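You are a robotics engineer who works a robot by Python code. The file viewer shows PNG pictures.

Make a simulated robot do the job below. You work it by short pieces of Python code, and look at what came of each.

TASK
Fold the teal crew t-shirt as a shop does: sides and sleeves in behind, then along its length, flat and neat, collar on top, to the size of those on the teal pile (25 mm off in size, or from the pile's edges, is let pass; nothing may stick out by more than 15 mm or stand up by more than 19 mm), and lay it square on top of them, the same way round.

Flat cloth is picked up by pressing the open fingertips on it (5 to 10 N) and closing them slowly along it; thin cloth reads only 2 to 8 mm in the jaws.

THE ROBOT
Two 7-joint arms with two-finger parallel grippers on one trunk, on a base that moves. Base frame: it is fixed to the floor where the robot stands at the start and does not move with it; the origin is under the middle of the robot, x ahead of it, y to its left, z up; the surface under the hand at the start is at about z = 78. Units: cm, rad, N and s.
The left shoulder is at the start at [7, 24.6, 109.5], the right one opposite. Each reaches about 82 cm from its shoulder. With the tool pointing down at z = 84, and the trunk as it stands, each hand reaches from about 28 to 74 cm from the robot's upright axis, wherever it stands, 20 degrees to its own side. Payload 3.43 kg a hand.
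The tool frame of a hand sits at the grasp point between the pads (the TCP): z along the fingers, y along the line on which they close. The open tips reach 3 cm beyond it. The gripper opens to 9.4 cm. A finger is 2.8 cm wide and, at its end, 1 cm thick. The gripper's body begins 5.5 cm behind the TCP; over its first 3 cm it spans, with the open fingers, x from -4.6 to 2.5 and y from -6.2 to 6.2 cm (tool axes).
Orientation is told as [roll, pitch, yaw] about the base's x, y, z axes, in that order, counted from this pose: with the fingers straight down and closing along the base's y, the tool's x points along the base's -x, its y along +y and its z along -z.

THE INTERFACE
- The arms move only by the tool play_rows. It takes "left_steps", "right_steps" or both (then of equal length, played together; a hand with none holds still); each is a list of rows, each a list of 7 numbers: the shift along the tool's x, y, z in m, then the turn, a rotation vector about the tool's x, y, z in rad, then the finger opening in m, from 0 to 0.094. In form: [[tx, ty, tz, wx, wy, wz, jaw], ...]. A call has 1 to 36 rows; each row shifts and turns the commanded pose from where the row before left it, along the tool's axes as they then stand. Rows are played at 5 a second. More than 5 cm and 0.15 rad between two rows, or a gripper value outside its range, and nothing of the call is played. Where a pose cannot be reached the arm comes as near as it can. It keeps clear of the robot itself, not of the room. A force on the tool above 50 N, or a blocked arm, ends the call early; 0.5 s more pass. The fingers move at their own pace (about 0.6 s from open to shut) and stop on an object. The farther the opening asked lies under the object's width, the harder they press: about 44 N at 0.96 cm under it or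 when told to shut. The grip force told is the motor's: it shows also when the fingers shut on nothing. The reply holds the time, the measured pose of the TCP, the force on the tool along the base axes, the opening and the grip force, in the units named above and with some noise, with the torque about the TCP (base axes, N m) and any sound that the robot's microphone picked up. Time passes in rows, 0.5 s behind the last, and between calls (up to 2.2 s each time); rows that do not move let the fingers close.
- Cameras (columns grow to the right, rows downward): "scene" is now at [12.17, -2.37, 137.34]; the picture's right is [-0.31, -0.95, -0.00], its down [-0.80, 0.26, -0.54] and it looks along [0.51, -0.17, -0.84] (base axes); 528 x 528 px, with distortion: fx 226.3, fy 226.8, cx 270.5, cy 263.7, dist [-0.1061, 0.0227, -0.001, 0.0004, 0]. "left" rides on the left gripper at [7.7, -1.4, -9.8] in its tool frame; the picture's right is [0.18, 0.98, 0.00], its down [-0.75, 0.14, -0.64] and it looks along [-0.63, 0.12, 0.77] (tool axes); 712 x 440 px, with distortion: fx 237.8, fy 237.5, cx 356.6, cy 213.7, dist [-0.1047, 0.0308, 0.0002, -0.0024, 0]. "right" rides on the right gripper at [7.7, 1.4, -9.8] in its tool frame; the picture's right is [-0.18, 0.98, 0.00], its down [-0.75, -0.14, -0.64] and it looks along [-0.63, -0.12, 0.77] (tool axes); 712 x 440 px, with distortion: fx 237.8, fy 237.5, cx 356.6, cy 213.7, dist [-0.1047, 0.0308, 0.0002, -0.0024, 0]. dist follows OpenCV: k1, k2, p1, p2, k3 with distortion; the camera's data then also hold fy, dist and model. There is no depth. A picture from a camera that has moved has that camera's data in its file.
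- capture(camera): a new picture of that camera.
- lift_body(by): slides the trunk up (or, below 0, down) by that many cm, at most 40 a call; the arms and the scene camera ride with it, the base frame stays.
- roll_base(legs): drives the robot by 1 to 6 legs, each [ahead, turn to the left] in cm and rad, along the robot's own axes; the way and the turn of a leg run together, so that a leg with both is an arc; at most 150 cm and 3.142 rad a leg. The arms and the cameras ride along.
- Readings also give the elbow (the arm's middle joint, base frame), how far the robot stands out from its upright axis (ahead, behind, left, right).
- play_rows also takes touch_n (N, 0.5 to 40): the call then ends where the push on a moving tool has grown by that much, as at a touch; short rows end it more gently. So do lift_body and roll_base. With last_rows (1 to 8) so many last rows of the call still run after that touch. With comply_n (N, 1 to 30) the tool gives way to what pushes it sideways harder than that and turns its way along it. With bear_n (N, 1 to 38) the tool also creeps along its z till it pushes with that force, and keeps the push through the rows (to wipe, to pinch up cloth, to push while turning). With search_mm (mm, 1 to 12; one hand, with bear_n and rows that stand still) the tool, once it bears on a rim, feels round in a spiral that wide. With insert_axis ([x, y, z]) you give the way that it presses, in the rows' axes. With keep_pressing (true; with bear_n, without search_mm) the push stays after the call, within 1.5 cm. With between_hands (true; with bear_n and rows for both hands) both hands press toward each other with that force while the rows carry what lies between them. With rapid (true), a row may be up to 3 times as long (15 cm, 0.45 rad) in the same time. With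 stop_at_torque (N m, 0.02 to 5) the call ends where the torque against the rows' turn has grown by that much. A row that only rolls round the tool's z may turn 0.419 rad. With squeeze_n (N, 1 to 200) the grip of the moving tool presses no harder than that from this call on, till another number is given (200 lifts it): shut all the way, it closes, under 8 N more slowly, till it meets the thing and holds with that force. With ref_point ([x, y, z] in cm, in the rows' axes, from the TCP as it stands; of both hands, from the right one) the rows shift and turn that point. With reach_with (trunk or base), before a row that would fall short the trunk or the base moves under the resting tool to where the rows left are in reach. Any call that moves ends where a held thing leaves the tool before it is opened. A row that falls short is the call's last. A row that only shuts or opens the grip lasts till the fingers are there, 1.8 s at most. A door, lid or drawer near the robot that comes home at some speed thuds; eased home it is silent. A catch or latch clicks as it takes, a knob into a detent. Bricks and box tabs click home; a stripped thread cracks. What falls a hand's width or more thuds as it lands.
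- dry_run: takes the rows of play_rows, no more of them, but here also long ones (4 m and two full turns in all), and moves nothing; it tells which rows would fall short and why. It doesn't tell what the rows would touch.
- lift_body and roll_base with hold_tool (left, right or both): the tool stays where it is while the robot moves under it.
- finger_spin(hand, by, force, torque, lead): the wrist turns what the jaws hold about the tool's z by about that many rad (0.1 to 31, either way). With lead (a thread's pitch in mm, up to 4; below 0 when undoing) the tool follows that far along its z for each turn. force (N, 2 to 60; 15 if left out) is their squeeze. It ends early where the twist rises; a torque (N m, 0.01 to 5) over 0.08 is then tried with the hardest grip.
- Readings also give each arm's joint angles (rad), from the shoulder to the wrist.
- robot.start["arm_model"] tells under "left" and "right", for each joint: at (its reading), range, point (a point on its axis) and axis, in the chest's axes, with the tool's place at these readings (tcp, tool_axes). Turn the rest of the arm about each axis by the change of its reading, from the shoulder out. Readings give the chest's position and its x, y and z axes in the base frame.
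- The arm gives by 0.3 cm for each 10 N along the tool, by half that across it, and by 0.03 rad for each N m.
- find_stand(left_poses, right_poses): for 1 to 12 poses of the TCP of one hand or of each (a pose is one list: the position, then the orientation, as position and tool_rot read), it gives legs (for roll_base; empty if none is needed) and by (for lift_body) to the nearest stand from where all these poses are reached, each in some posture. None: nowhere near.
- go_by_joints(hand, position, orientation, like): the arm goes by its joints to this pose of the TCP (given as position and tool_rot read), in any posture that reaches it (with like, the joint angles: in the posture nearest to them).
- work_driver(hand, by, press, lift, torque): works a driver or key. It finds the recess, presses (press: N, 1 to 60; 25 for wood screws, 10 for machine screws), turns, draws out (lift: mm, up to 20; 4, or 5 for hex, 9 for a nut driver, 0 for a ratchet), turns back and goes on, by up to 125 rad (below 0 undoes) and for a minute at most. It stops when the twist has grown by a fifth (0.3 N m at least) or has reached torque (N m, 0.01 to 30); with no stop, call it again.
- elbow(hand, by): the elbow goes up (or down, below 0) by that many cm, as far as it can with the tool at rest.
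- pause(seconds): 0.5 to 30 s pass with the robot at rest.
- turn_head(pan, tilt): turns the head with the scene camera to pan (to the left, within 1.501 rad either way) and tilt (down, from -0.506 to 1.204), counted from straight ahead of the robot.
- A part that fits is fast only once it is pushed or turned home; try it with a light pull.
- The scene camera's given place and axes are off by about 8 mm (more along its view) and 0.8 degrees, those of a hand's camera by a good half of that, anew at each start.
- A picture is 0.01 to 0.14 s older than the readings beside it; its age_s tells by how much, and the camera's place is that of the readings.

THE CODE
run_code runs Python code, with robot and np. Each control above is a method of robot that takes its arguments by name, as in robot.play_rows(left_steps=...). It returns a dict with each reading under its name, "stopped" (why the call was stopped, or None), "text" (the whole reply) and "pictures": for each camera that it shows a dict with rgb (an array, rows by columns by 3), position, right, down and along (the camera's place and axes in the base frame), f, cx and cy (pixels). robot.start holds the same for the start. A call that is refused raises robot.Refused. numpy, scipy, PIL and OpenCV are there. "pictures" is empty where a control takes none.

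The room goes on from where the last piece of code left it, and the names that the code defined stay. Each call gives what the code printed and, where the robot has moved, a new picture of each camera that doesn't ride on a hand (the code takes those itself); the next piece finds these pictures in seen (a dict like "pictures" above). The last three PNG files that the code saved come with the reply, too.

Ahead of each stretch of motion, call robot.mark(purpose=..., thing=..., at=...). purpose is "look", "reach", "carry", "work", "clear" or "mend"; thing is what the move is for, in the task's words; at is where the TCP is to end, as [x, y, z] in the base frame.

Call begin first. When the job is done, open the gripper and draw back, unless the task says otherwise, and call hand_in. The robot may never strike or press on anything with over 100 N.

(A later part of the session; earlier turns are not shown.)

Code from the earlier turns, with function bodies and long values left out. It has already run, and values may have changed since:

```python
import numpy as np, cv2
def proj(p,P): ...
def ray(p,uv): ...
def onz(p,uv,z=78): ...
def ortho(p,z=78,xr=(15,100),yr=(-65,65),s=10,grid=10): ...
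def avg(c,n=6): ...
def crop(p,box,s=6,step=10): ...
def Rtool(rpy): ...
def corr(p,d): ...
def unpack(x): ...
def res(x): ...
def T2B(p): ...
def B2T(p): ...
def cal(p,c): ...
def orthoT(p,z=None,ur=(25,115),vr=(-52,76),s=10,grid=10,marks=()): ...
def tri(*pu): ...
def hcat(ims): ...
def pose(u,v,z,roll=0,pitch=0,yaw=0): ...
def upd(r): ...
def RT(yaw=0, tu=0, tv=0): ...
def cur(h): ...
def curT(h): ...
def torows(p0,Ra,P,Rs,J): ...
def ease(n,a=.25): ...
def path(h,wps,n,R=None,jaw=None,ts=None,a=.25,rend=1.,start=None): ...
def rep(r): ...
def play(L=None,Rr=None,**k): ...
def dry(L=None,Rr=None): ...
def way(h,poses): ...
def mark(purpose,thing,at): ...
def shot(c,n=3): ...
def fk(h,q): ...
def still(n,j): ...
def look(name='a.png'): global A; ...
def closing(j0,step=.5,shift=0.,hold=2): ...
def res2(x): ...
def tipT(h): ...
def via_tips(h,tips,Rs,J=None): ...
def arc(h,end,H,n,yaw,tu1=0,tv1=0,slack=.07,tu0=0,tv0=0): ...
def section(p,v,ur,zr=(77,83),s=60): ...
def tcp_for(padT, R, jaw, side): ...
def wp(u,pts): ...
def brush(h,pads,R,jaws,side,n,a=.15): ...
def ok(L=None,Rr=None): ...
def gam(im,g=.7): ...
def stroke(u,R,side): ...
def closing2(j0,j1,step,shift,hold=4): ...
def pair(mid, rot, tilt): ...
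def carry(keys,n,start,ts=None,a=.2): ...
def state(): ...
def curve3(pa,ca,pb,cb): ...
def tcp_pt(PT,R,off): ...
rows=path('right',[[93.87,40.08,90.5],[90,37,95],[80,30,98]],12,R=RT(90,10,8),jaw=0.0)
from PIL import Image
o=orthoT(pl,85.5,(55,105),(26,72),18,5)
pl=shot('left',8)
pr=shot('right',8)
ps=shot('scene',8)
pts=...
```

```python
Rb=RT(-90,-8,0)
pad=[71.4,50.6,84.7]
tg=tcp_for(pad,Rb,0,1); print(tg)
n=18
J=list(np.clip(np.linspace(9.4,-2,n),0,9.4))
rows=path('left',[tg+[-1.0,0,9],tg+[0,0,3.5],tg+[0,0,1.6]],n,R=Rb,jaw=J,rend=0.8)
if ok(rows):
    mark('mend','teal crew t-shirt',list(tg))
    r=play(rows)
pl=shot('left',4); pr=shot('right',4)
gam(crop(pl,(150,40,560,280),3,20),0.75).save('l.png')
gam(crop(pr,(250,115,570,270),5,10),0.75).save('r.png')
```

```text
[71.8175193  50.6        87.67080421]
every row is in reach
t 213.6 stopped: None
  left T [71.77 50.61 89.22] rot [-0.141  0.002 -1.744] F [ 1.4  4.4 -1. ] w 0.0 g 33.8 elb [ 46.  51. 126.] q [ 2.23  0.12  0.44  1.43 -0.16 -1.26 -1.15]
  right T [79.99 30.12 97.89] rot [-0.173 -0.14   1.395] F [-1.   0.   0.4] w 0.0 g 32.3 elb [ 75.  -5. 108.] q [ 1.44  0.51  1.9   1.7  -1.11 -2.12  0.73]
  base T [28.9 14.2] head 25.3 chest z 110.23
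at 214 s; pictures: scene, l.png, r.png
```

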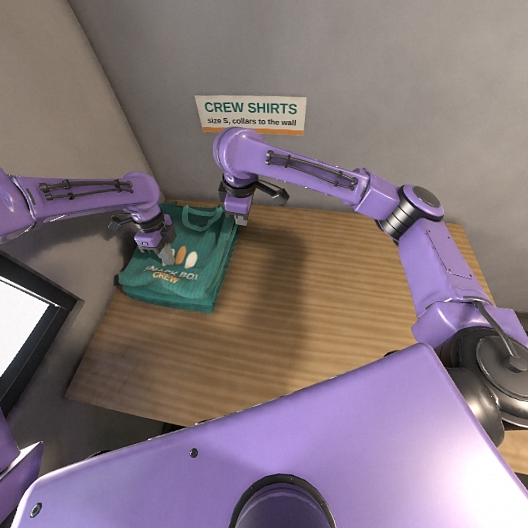

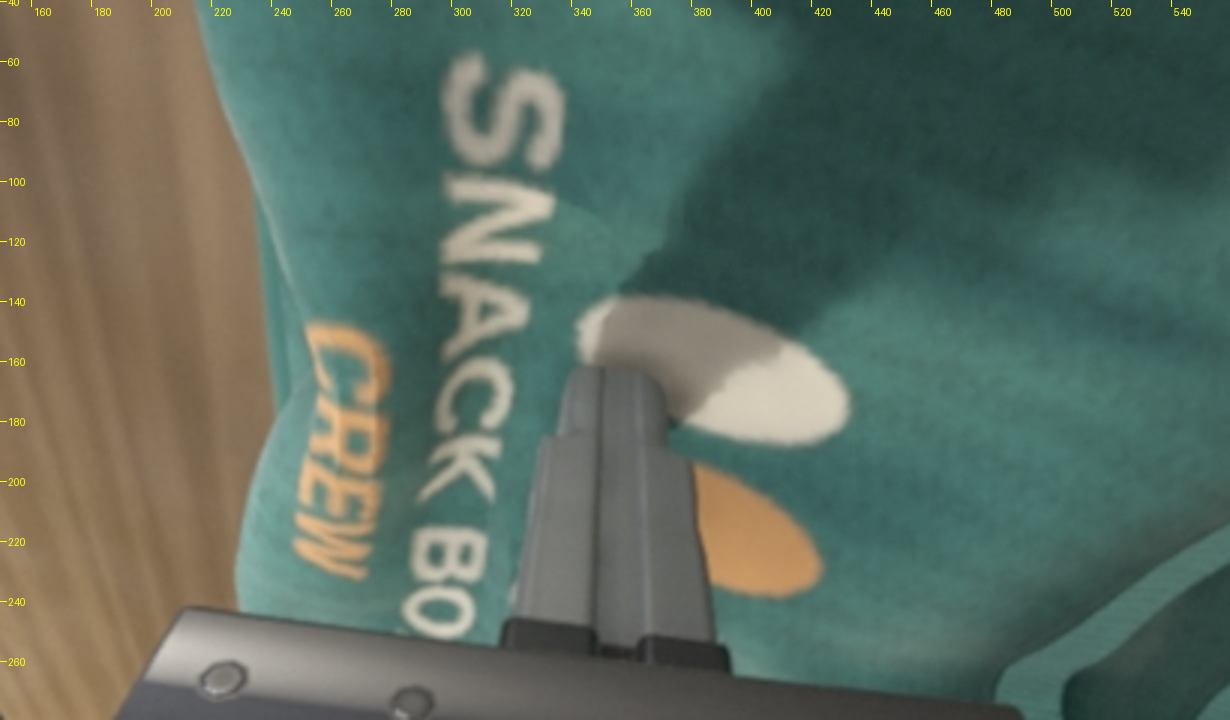

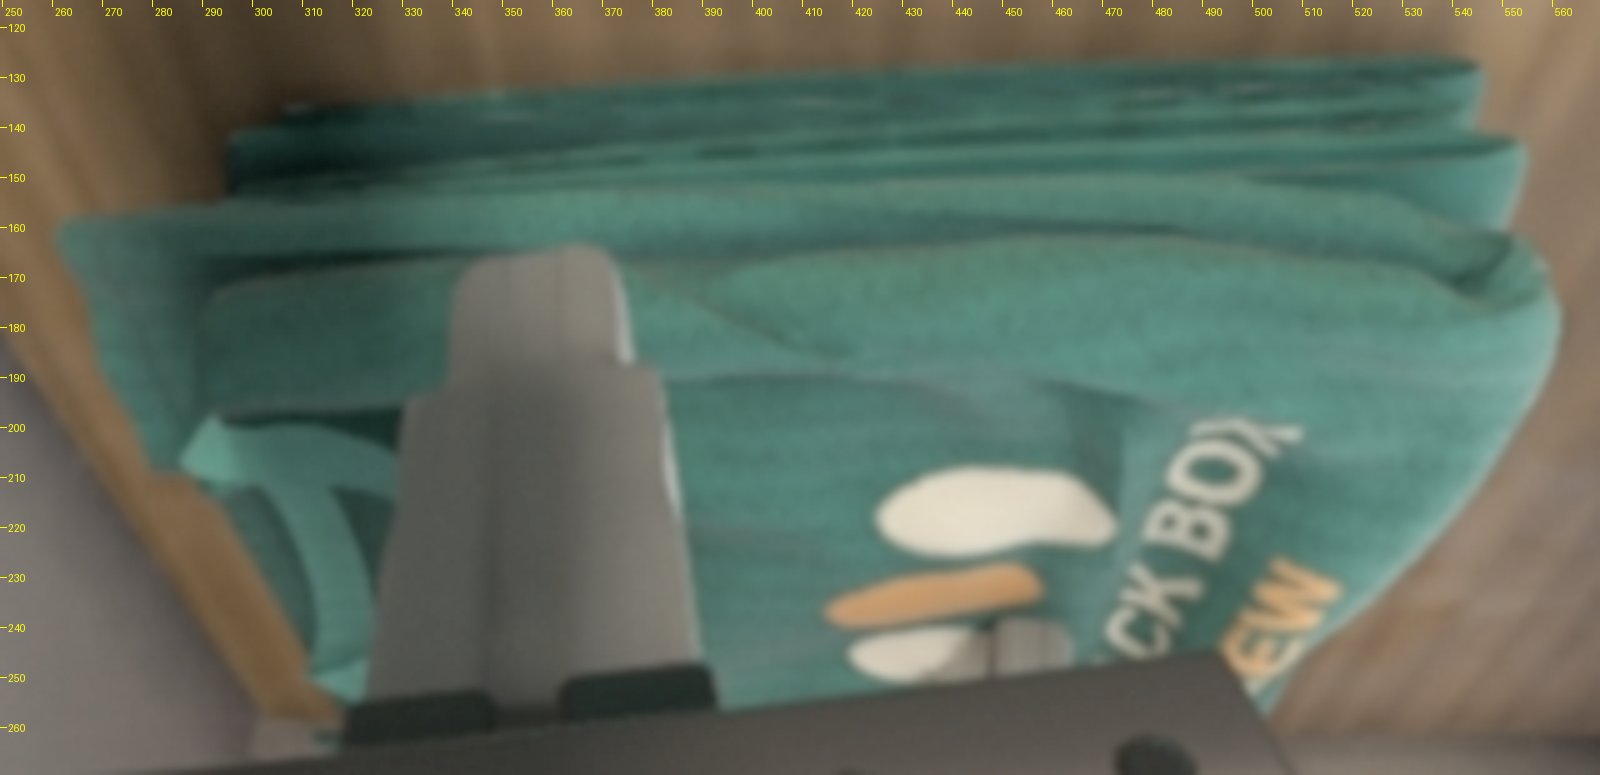

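```python
rows=path('left',[tg],5,jaw=0.0)+still(2,0.0)
r=play(rows)
print(tipT('left'))
```

```text
t 215.1 stopped: None
  left T [71.85 50.61 87.83] rot [-0.14   0.    -1.744] F [0.2 4.  2.9] w 0.0 g 34.1 elb [ 46.  51. 125.] q [ 2.2   0.11  0.43  1.42 -0.17 -1.23 -1.16]
  right T [79.95 30.1  97.91] rot [-0.173 -0.141  1.395] F [-0.4  0.2  0.5] w 0.0 g 32.8 elb [ 75.  -5. 108.] q [ 1.44  0.51  1.9   1.7  -1.11 -2.12  0.73]
  base T [28.9 14.2] head 25.3 chest z 110.23
[71.43420001 50.60970401 84.85935201]
at 215 s; pictures: scene
```

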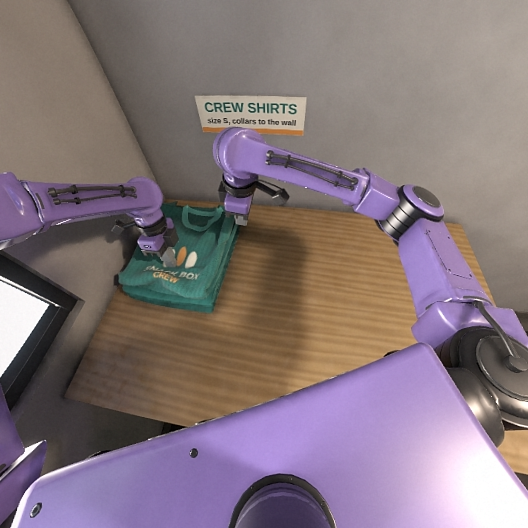

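```python
n=12
Js=np.linspace(0,9.4,n+1)
rows=[[0,-(Js[i+1]-Js[i])/200,0,0,0,0,Js[i+1]/100] for i in range(n)]
mark('mend','teal crew t-shirt',list(tcp_for(pad,Rb,9.4,1)))
r=play(rows)
pl=shot('left',4); pr=shot('right',4); ps=shot('scene',4)
gam(crop(pl,(130,20,560,280),3,20),0.75).save('l.png')
gam(crop(pr,(250,115,590,270),4,10),0.75).save('r.png')
gam(crop(ps,(110,190,250,320),8,10),0.75).save('s.png')
```

```text
t 218.1 stopped: None
  left T [67.26 50.58 88.46] rot [-0.133  0.    -1.744] F [2.9 4.3 1.1] w 9.4 g 0.8 elb [ 43.  52. 128.] q [ 2.34  0.18  0.39  1.66 -0.23 -1.12 -1.16]
  right T [79.99 30.09 97.89] rot [-0.173 -0.14   1.395] F [-1.   0.7  0.3] w 0.0 g 32.1 elb [ 75.  -5. 108.] q [ 1.44  0.51  1.9   1.7  -1.11 -2.12  0.73]
  base T [28.9 14.2] head 25.2 chest z 110.23
at 218 s; pictures: scene, l.png, r.png, s.png
```

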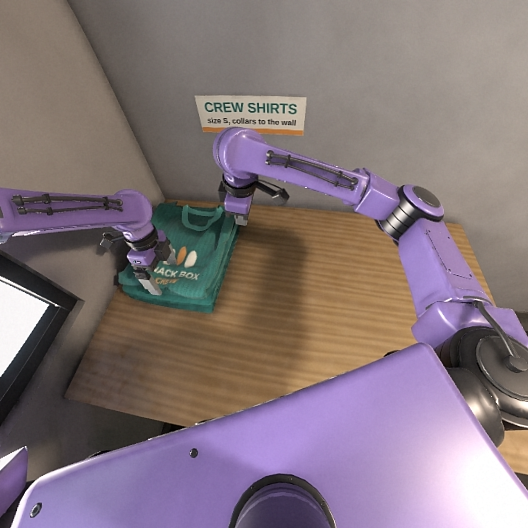

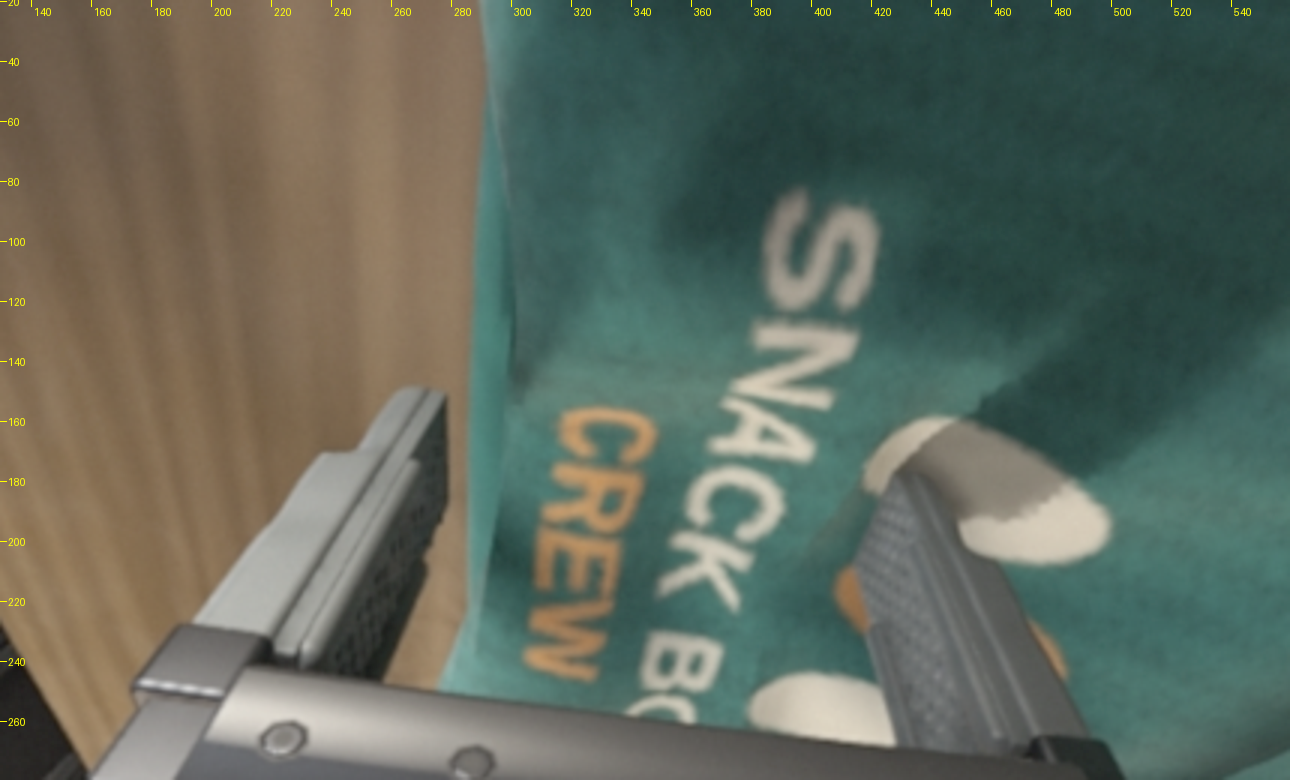

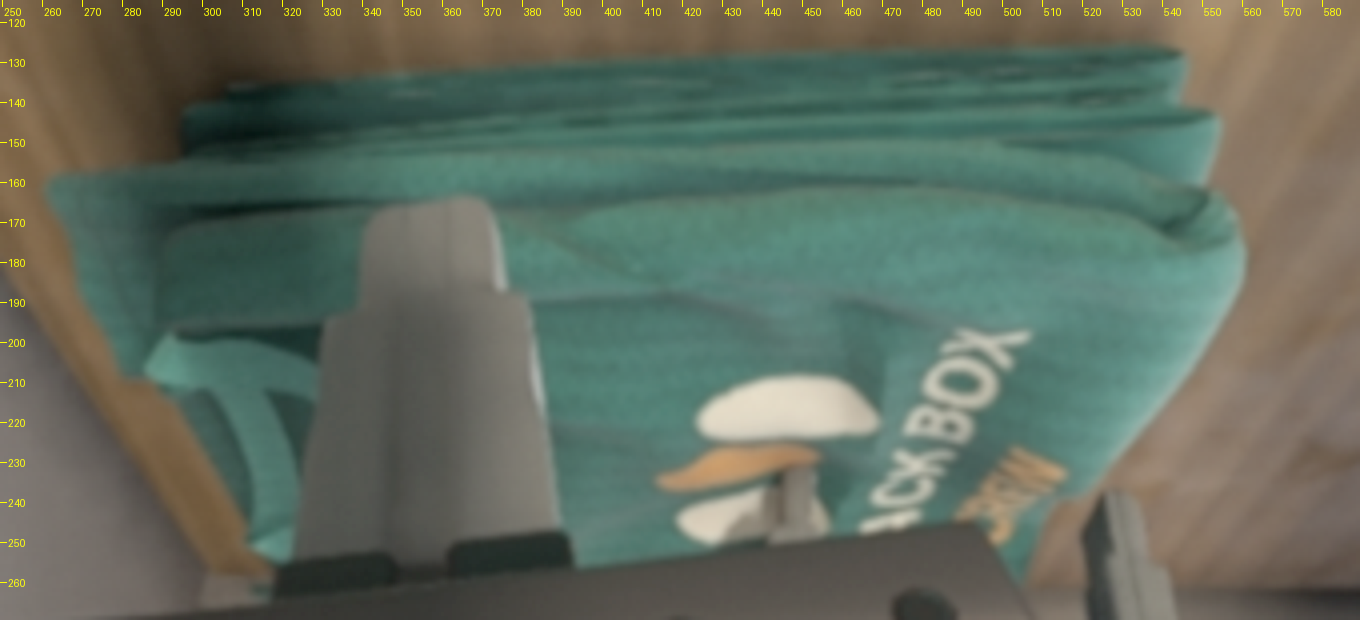

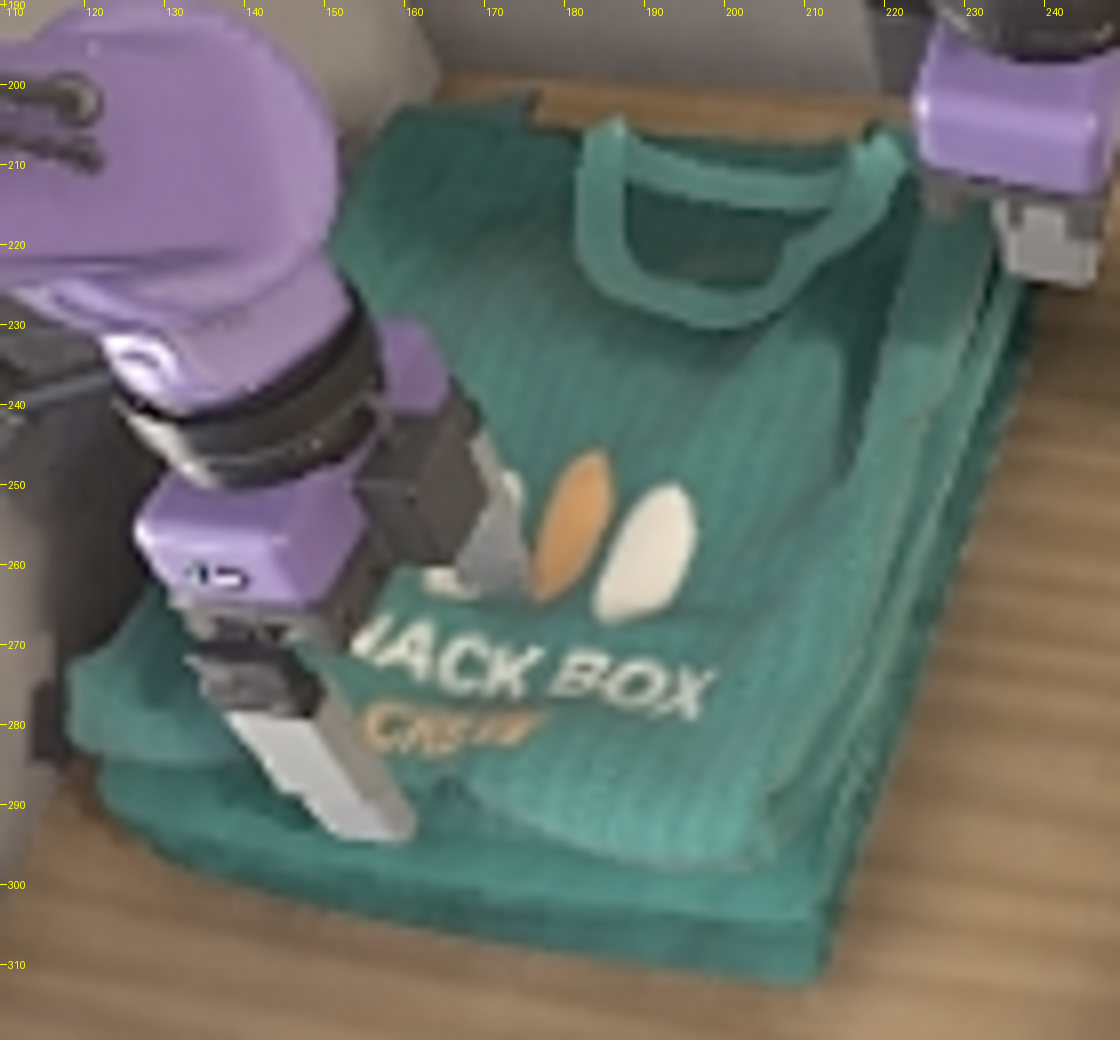

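```python
c=curT('left')
n=12
rows=path('left',[c+[0,0,2.5],c+[2,0,9],[72,51,103]],n,R=RT(-90,0,0),jaw=9.4)
if ok(rows):
    mark('clear','teal crew t-shirt',[72,51,103])
    r=play(rows)
pl=shot('left',6); pr=shot('right',6); ps=shot('scene',6)
gam(crop(pl,(230,60,560,280),4,10),0.75).save('l.png')
gam(crop(pr,(250,115,590,270),4,10),0.75).save('r.png')
gam(crop(ps,(110,190,250,320),8,10),0.75).save('s.png')
```

```text
every row is in reach
t 220.9 stopped: None
  left T [ 72.03  51.02 102.85] rot [-0.009  0.    -1.745] F [ 0.8  3.8 -1.5] w 9.4 g 0.0 elb [ 40.  51. 132.] q [ 2.51  0.2   0.48  1.48 -0.05 -1.42 -1.13]
  right T [80.02 30.11 97.87] rot [-0.173 -0.14   1.395] F [-0.7  0.6  0. ] w 0.0 g 32.9 elb [ 75.  -5. 108.] q [ 1.44  0.51  1.9   1.7  -1.11 -2.12  0.73]
  base T [28.9 14.2] head 25.3 chest z 110.23
at 221 s; pictures: scene, l.png, r.png, s.png
```

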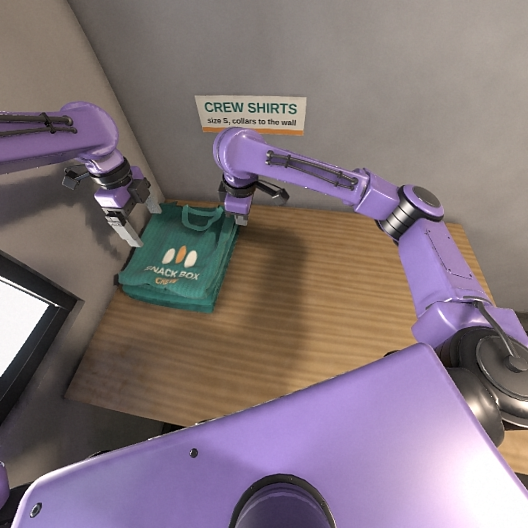

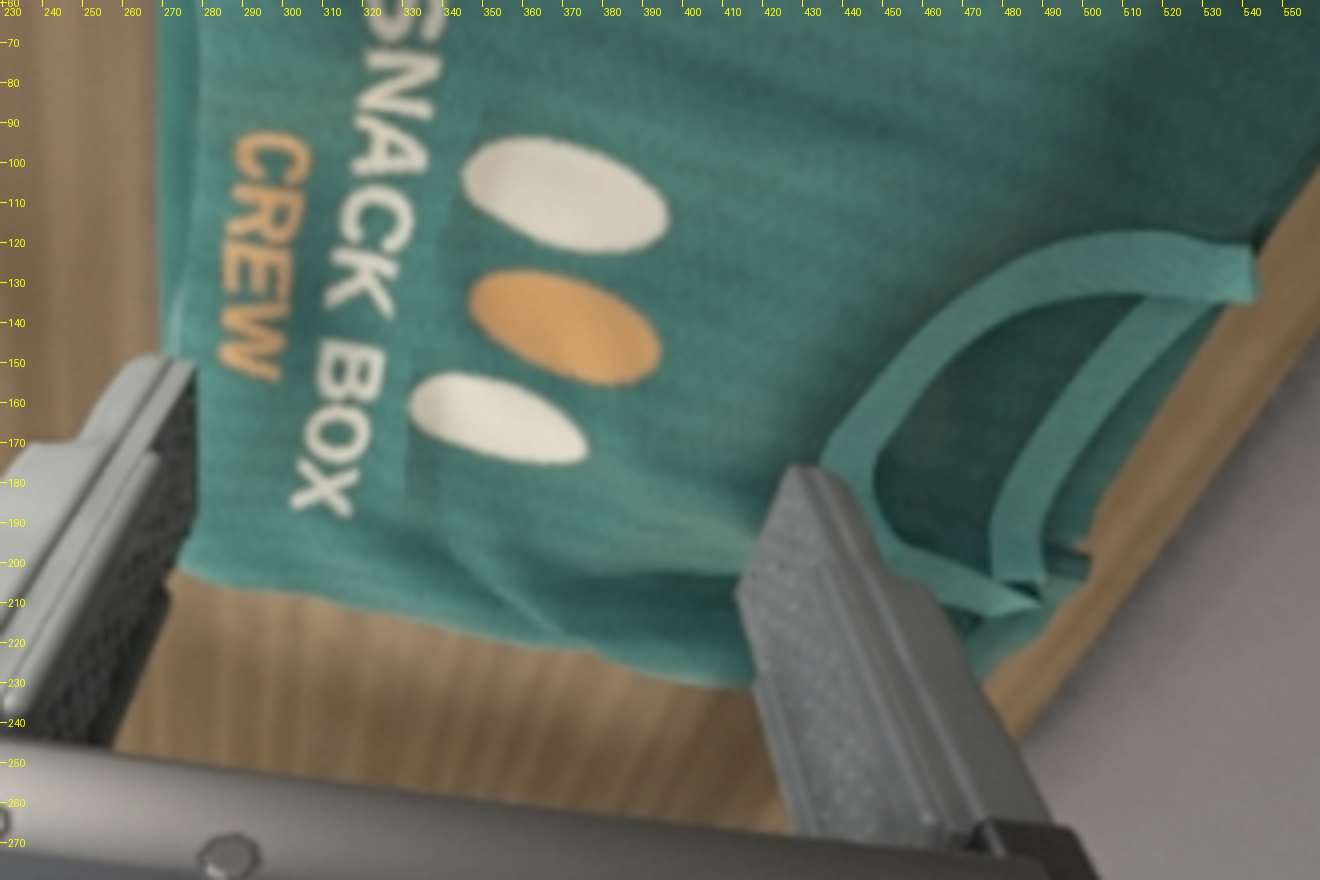

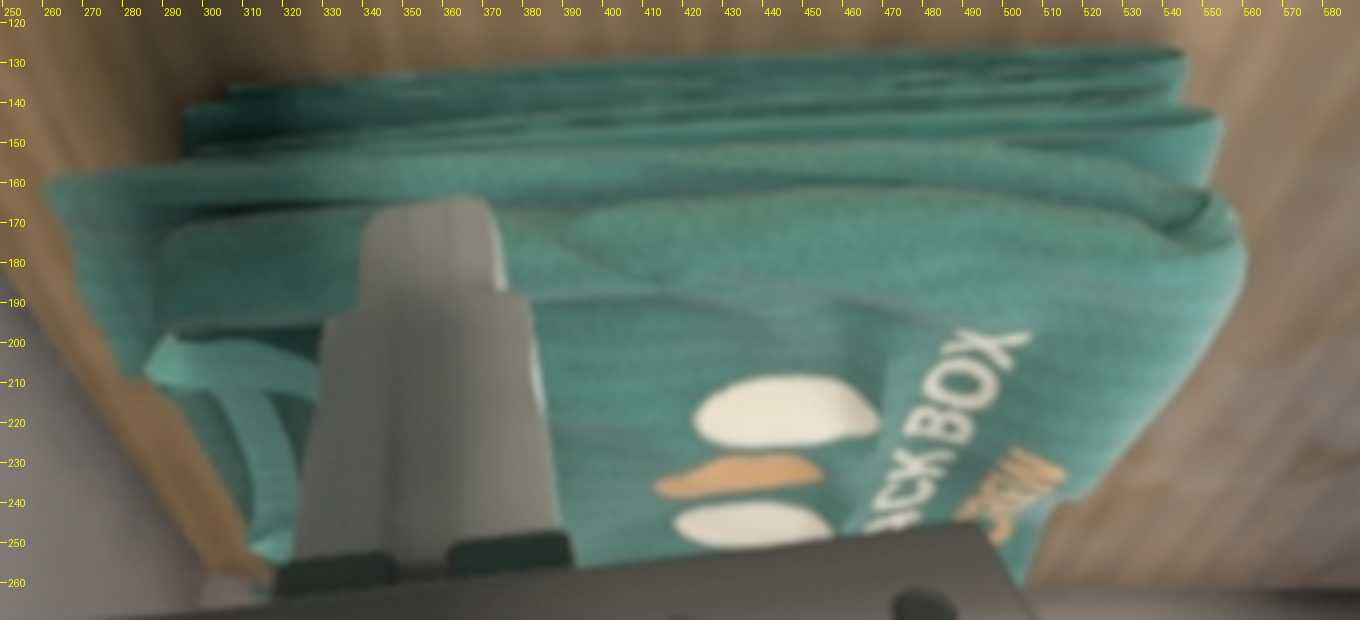

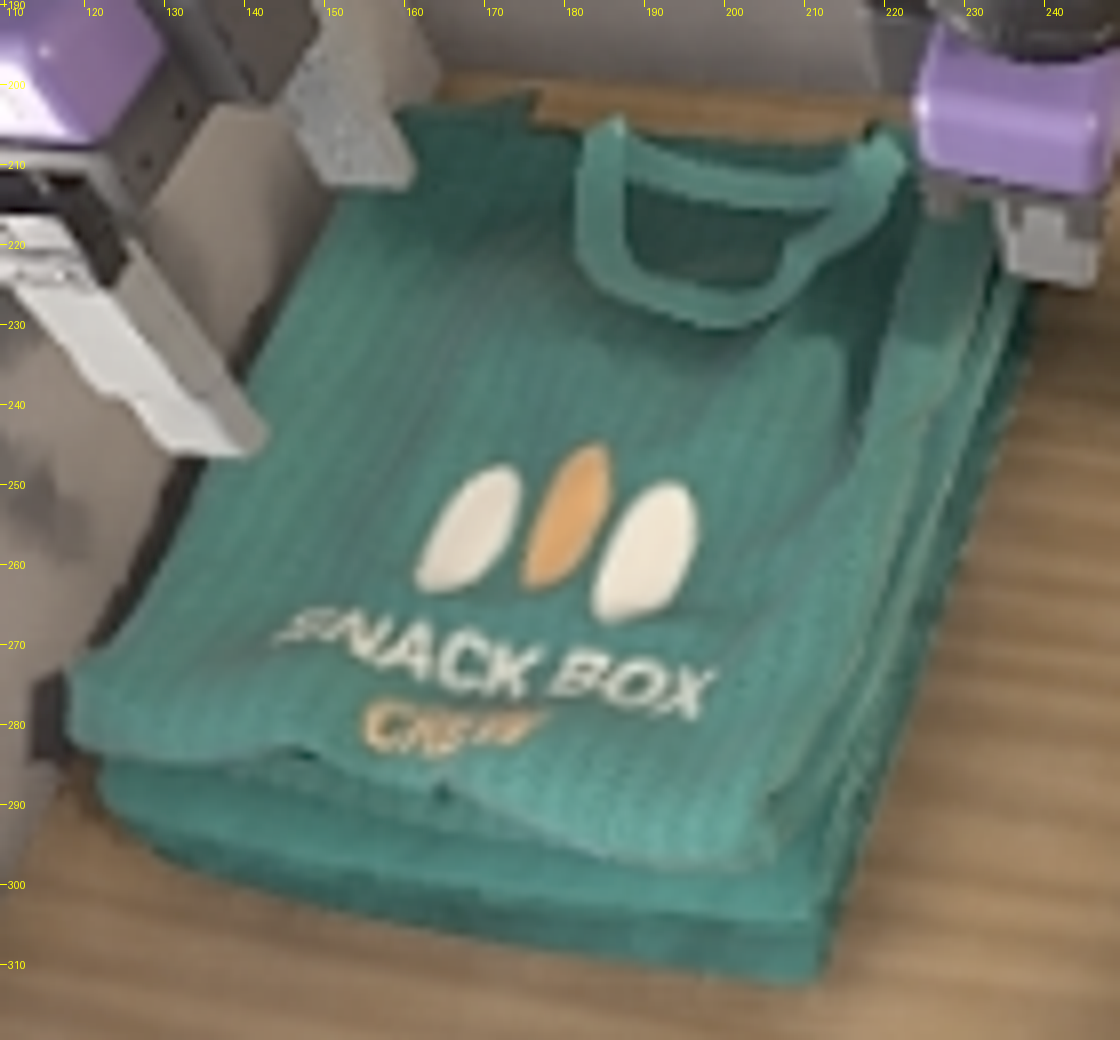

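```python
pts={'W':((pl,(292,149)),(pr,(508,232)),(ps,(174,280.3))),
 'C':((pl,(297,98.5)),(ps,(157.5,280))),
 'R':((pl,(295,113.5)),(pr,(496,246)),(ps,(163.7,281))),
 'E':((pl,(294,129)),(pr,(501,239)),(ps,(168.7,281))),
 'O':((pl,(313.5,167)),(pr,(490,207)),(ps,(188.7,275))),
 'B':((pl,(317,152)),(pr,(483.5,220)),(ps,(182,273.7))),
 'X':((pl,(310.5,181.5)),(ps,(195.3,275.7))),
 'K':((pl,(320,131)),(ps,(173,273.7))),
 'Cs':((pl,(323,114)),(ps,(166,273))),
 'A':((pl,(326,96)),(ps,(159.3,271))),
 'N':((pl,(329.5,80)),(ps,(153.5,268.3))),
 'egR':((pl,(354,164)),(pr,(445,217)),(ps,(190,258.5))),
 'egM':((pl,(371,141.5)),(pr,(435,233)),(ps,(180.3,254))),
 'egL':((pl,(371,108.5)),(pr,(437,245)),(ps,(168,255.5))),
 'colR':((pl,(489,210.5)),(pr,(286,206.5)),(ps,(220,205.8))),
 'colL':((pl,(543,134.5)),(ps,(187,204))),
}
for k,v in pts.items():
    print(k,tri(*v))
print(B2T(pl['position']))
Image.fromarray(pl['rgb'].astype(np.uint8)).resize((1424,880),Image.LANCZOS).save('l.png')
o=gam(orthoT(pl,85.5,(55,105),(28,72),20,5),0.7); o.save('o1.png')
o=gam(orthoT(ps,85.5,(55,105),(28,72),20,5),0.7); o.save('o2.png')
```

```text
W (array([65.47, 46.38, 87.25]), [np.float64(1.2), np.float64(1.5), np.float64(0.6)])
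C (array([65.49, 51.77, 86.1 ]), [np.float64(0.6), np.float64(0.2)])
R (array([65.62, 50.21, 86.31]), [np.float64(1.8), np.float64(3.9), np.float64(1.5)])
E (array([65.55, 48.49, 86.53]), [np.float64(1.2), np.float64(2.5), np.float64(0.8)])
O (array([68.03, 43.53, 85.76]), [np.float64(0.9), np.float64(2.2), np.float64(1.1)])
B (array([68.32, 45.72, 85.77]), [np.float64(1.1), np.float64(1.2), np.float64(0.4)])
X (array([67.8 , 41.62, 86.5 ]), [np.float64(0.1), np.float64(0.1)])
K (array([68.21, 48.42, 85.62]), [np.float64(1.0), np.float64(0.4)])
Cs (array([68.28, 50.5 , 85.55]), [np.float64(1.8), np.float64(0.7)])
A (array([68.47, 52.55, 85.8 ]), [np.float64(1.3), np.float64(0.5)])
N (array([68.76, 54.27, 86.32]), [np.float64(0.6), np.float64(0.2)])
egR (array([73.22, 44.96, 85.84]), [np.float64(1.6), np.float64(1.6), np.float64(0.7)])
egM (array([74.49, 48.35, 85.84]), [np.float64(0.5), np.float64(1.0), np.float64(0.6)])
egL (array([73.85, 52.08, 85.38]), [np.float64(1.7), np.float64(1.5), np.float64(0.8)])
colR (array([94.48, 41.56, 86.13]), [np.float64(1.3), np.float64(1.3), np.float64(0.8)])
colL (array([95.09, 53.73, 85.7 ]), [np.float64(0.5), np.float64(0.1)])
[ 71.02555772  59.2499575  113.21551021]
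at 221 s; pictures: l.png, o1.png, o2.png
```

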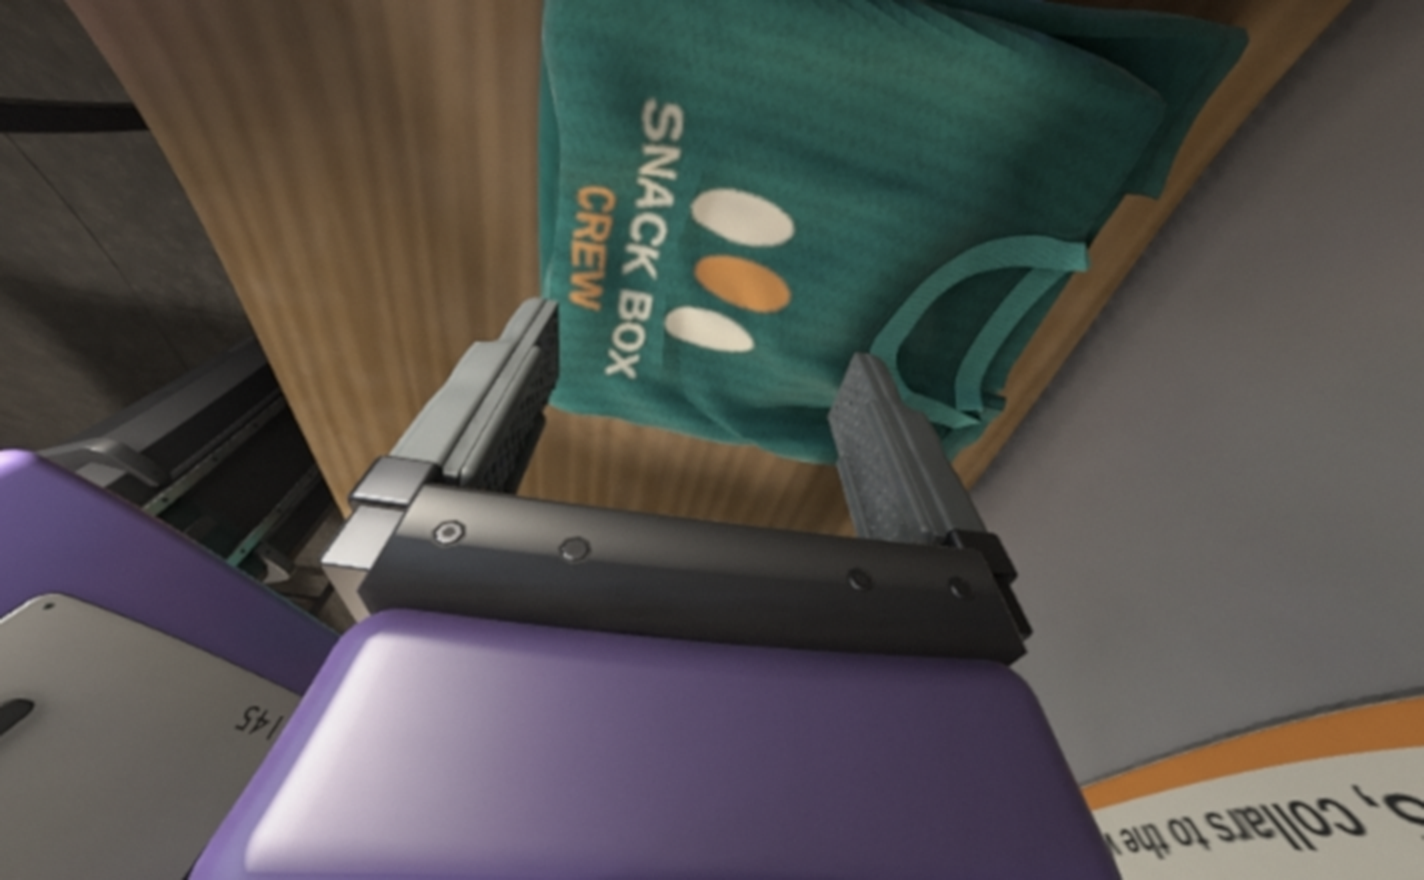

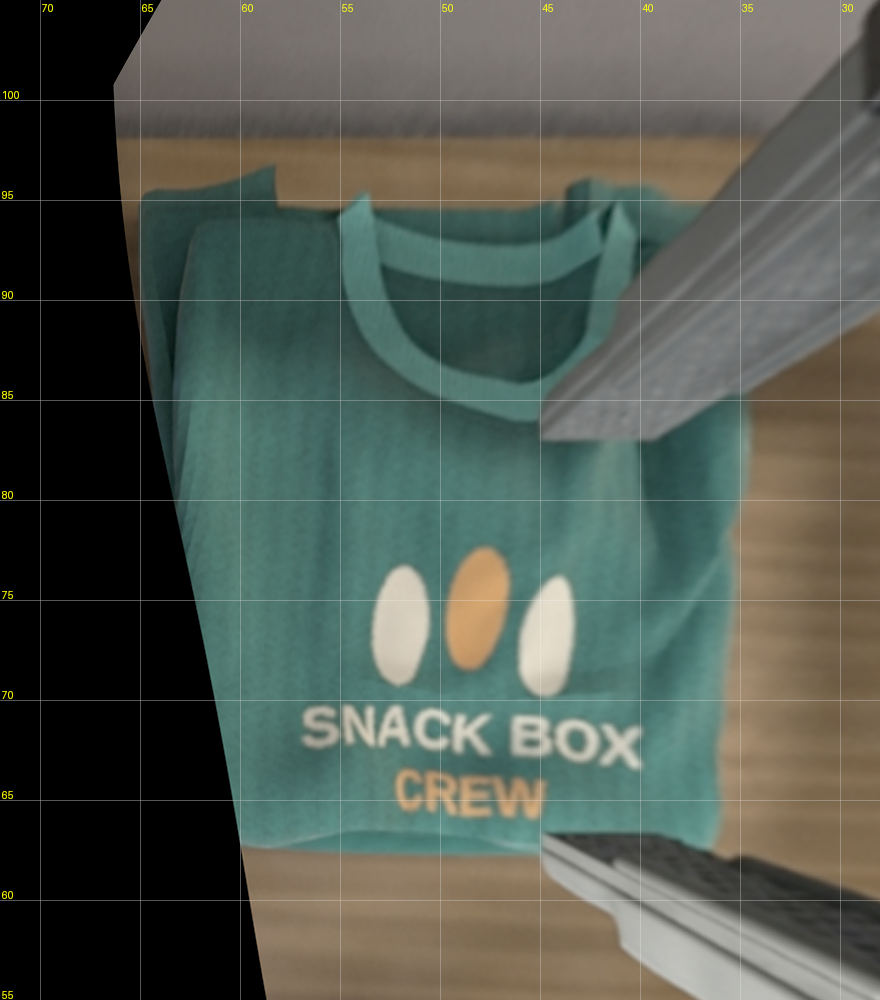

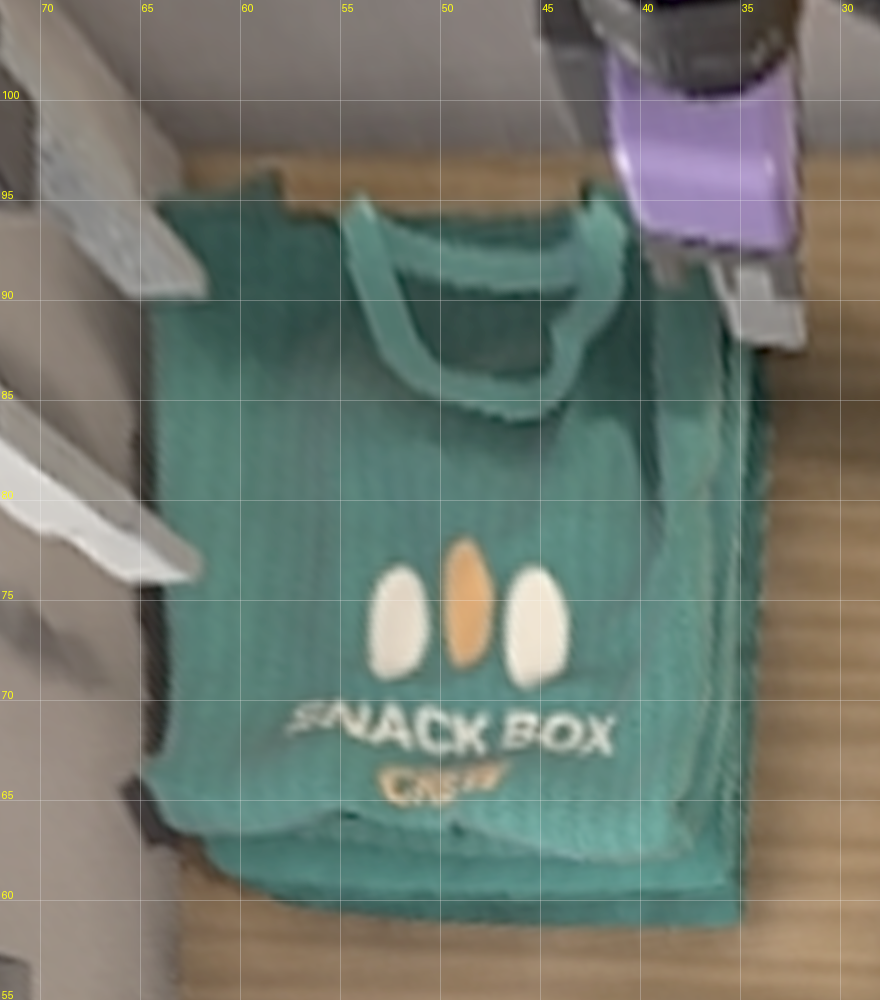

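```python
import cv2
pl=shot('left',24); pr=shot('right',24); ps=shot('scene',16)
def hp(p,s1=0.7,s2=4):
    g=np.log(p['rgb'].astype(np.float32).mean(2)+5)
    return cv2.GaussianBlur(g,(0,0),s1)-cv2.GaussianBlur(g,(0,0),s2)
a=hp(pl); b=hp(pr)
Image.fromarray(np.clip(128+a[0:260,250:640]*2500,0,255).astype(np.uint8)).resize((390*3,260*3),Image.BICUBIC).save('l.png')
Image.fromarray(np.clip(128+b[110:280,250:580]*2500,0,255).astype(np.uint8)).resize((330*4,170*4),Image.BICUBIC).save('r.png')
```

```text
at 221 s; pictures: l.png, r.png
```

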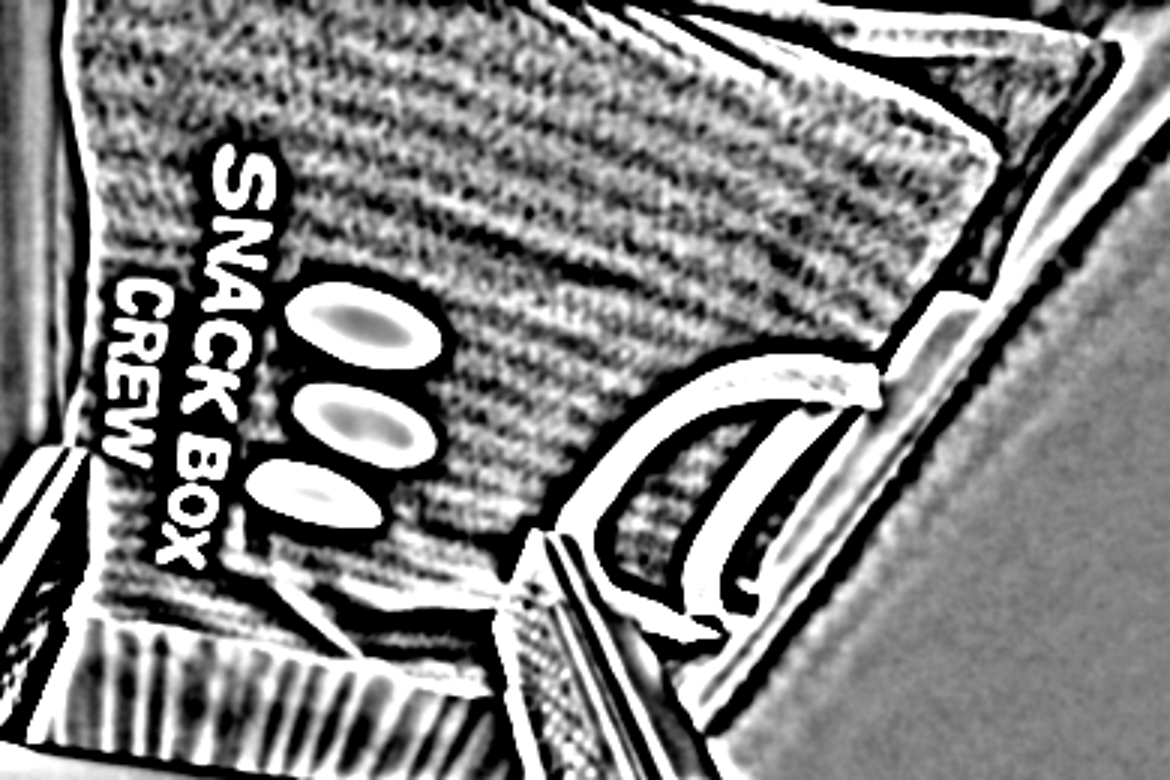

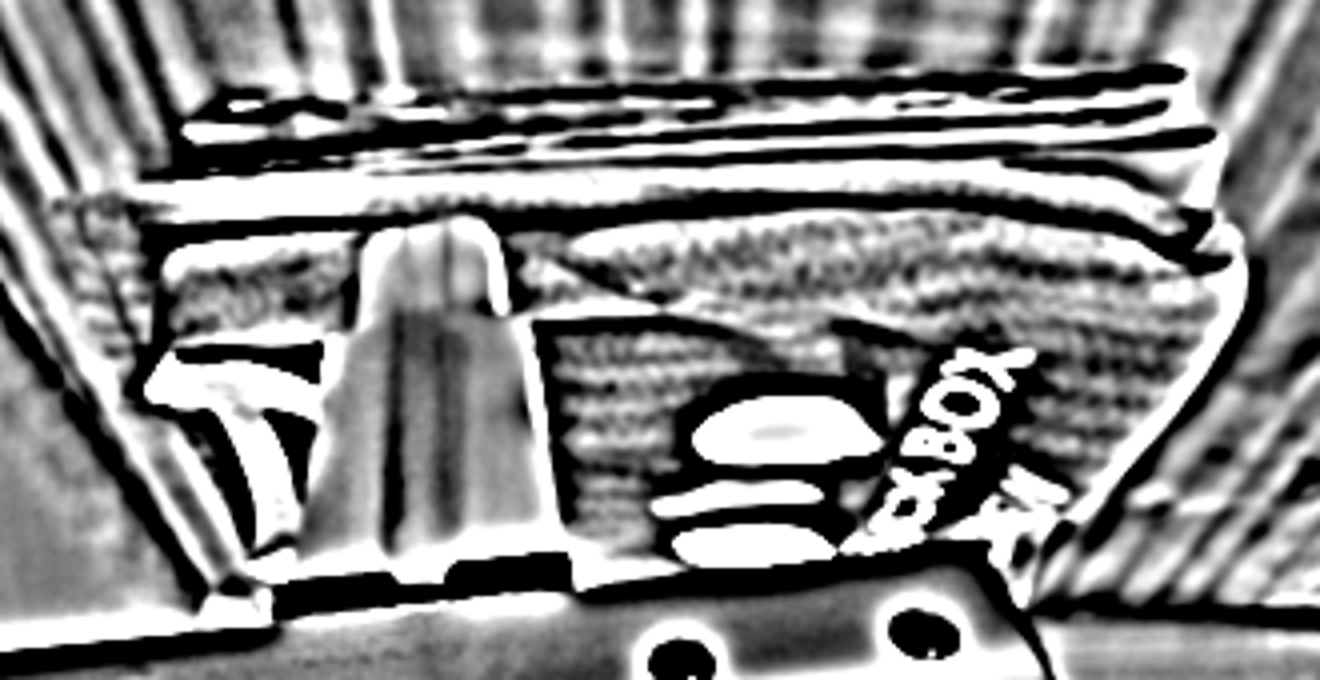

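```python
gam(crop(pr,(430,135,575,265),9,10),0.7).save('r.png')
gam(crop(ps,(112,255,225,315),13,5),0.7).save('s.png')
gam(crop(pl,(255,0,400,235),5,10),0.7).save('l.png')
print(curT('left'),curT('right'))
```

```text
[ 72.02557855  51.01537547 102.85      ] [80.02238805 30.10962655 97.87      ]
at 221 s; pictures: r.png, s.png, l.png
```

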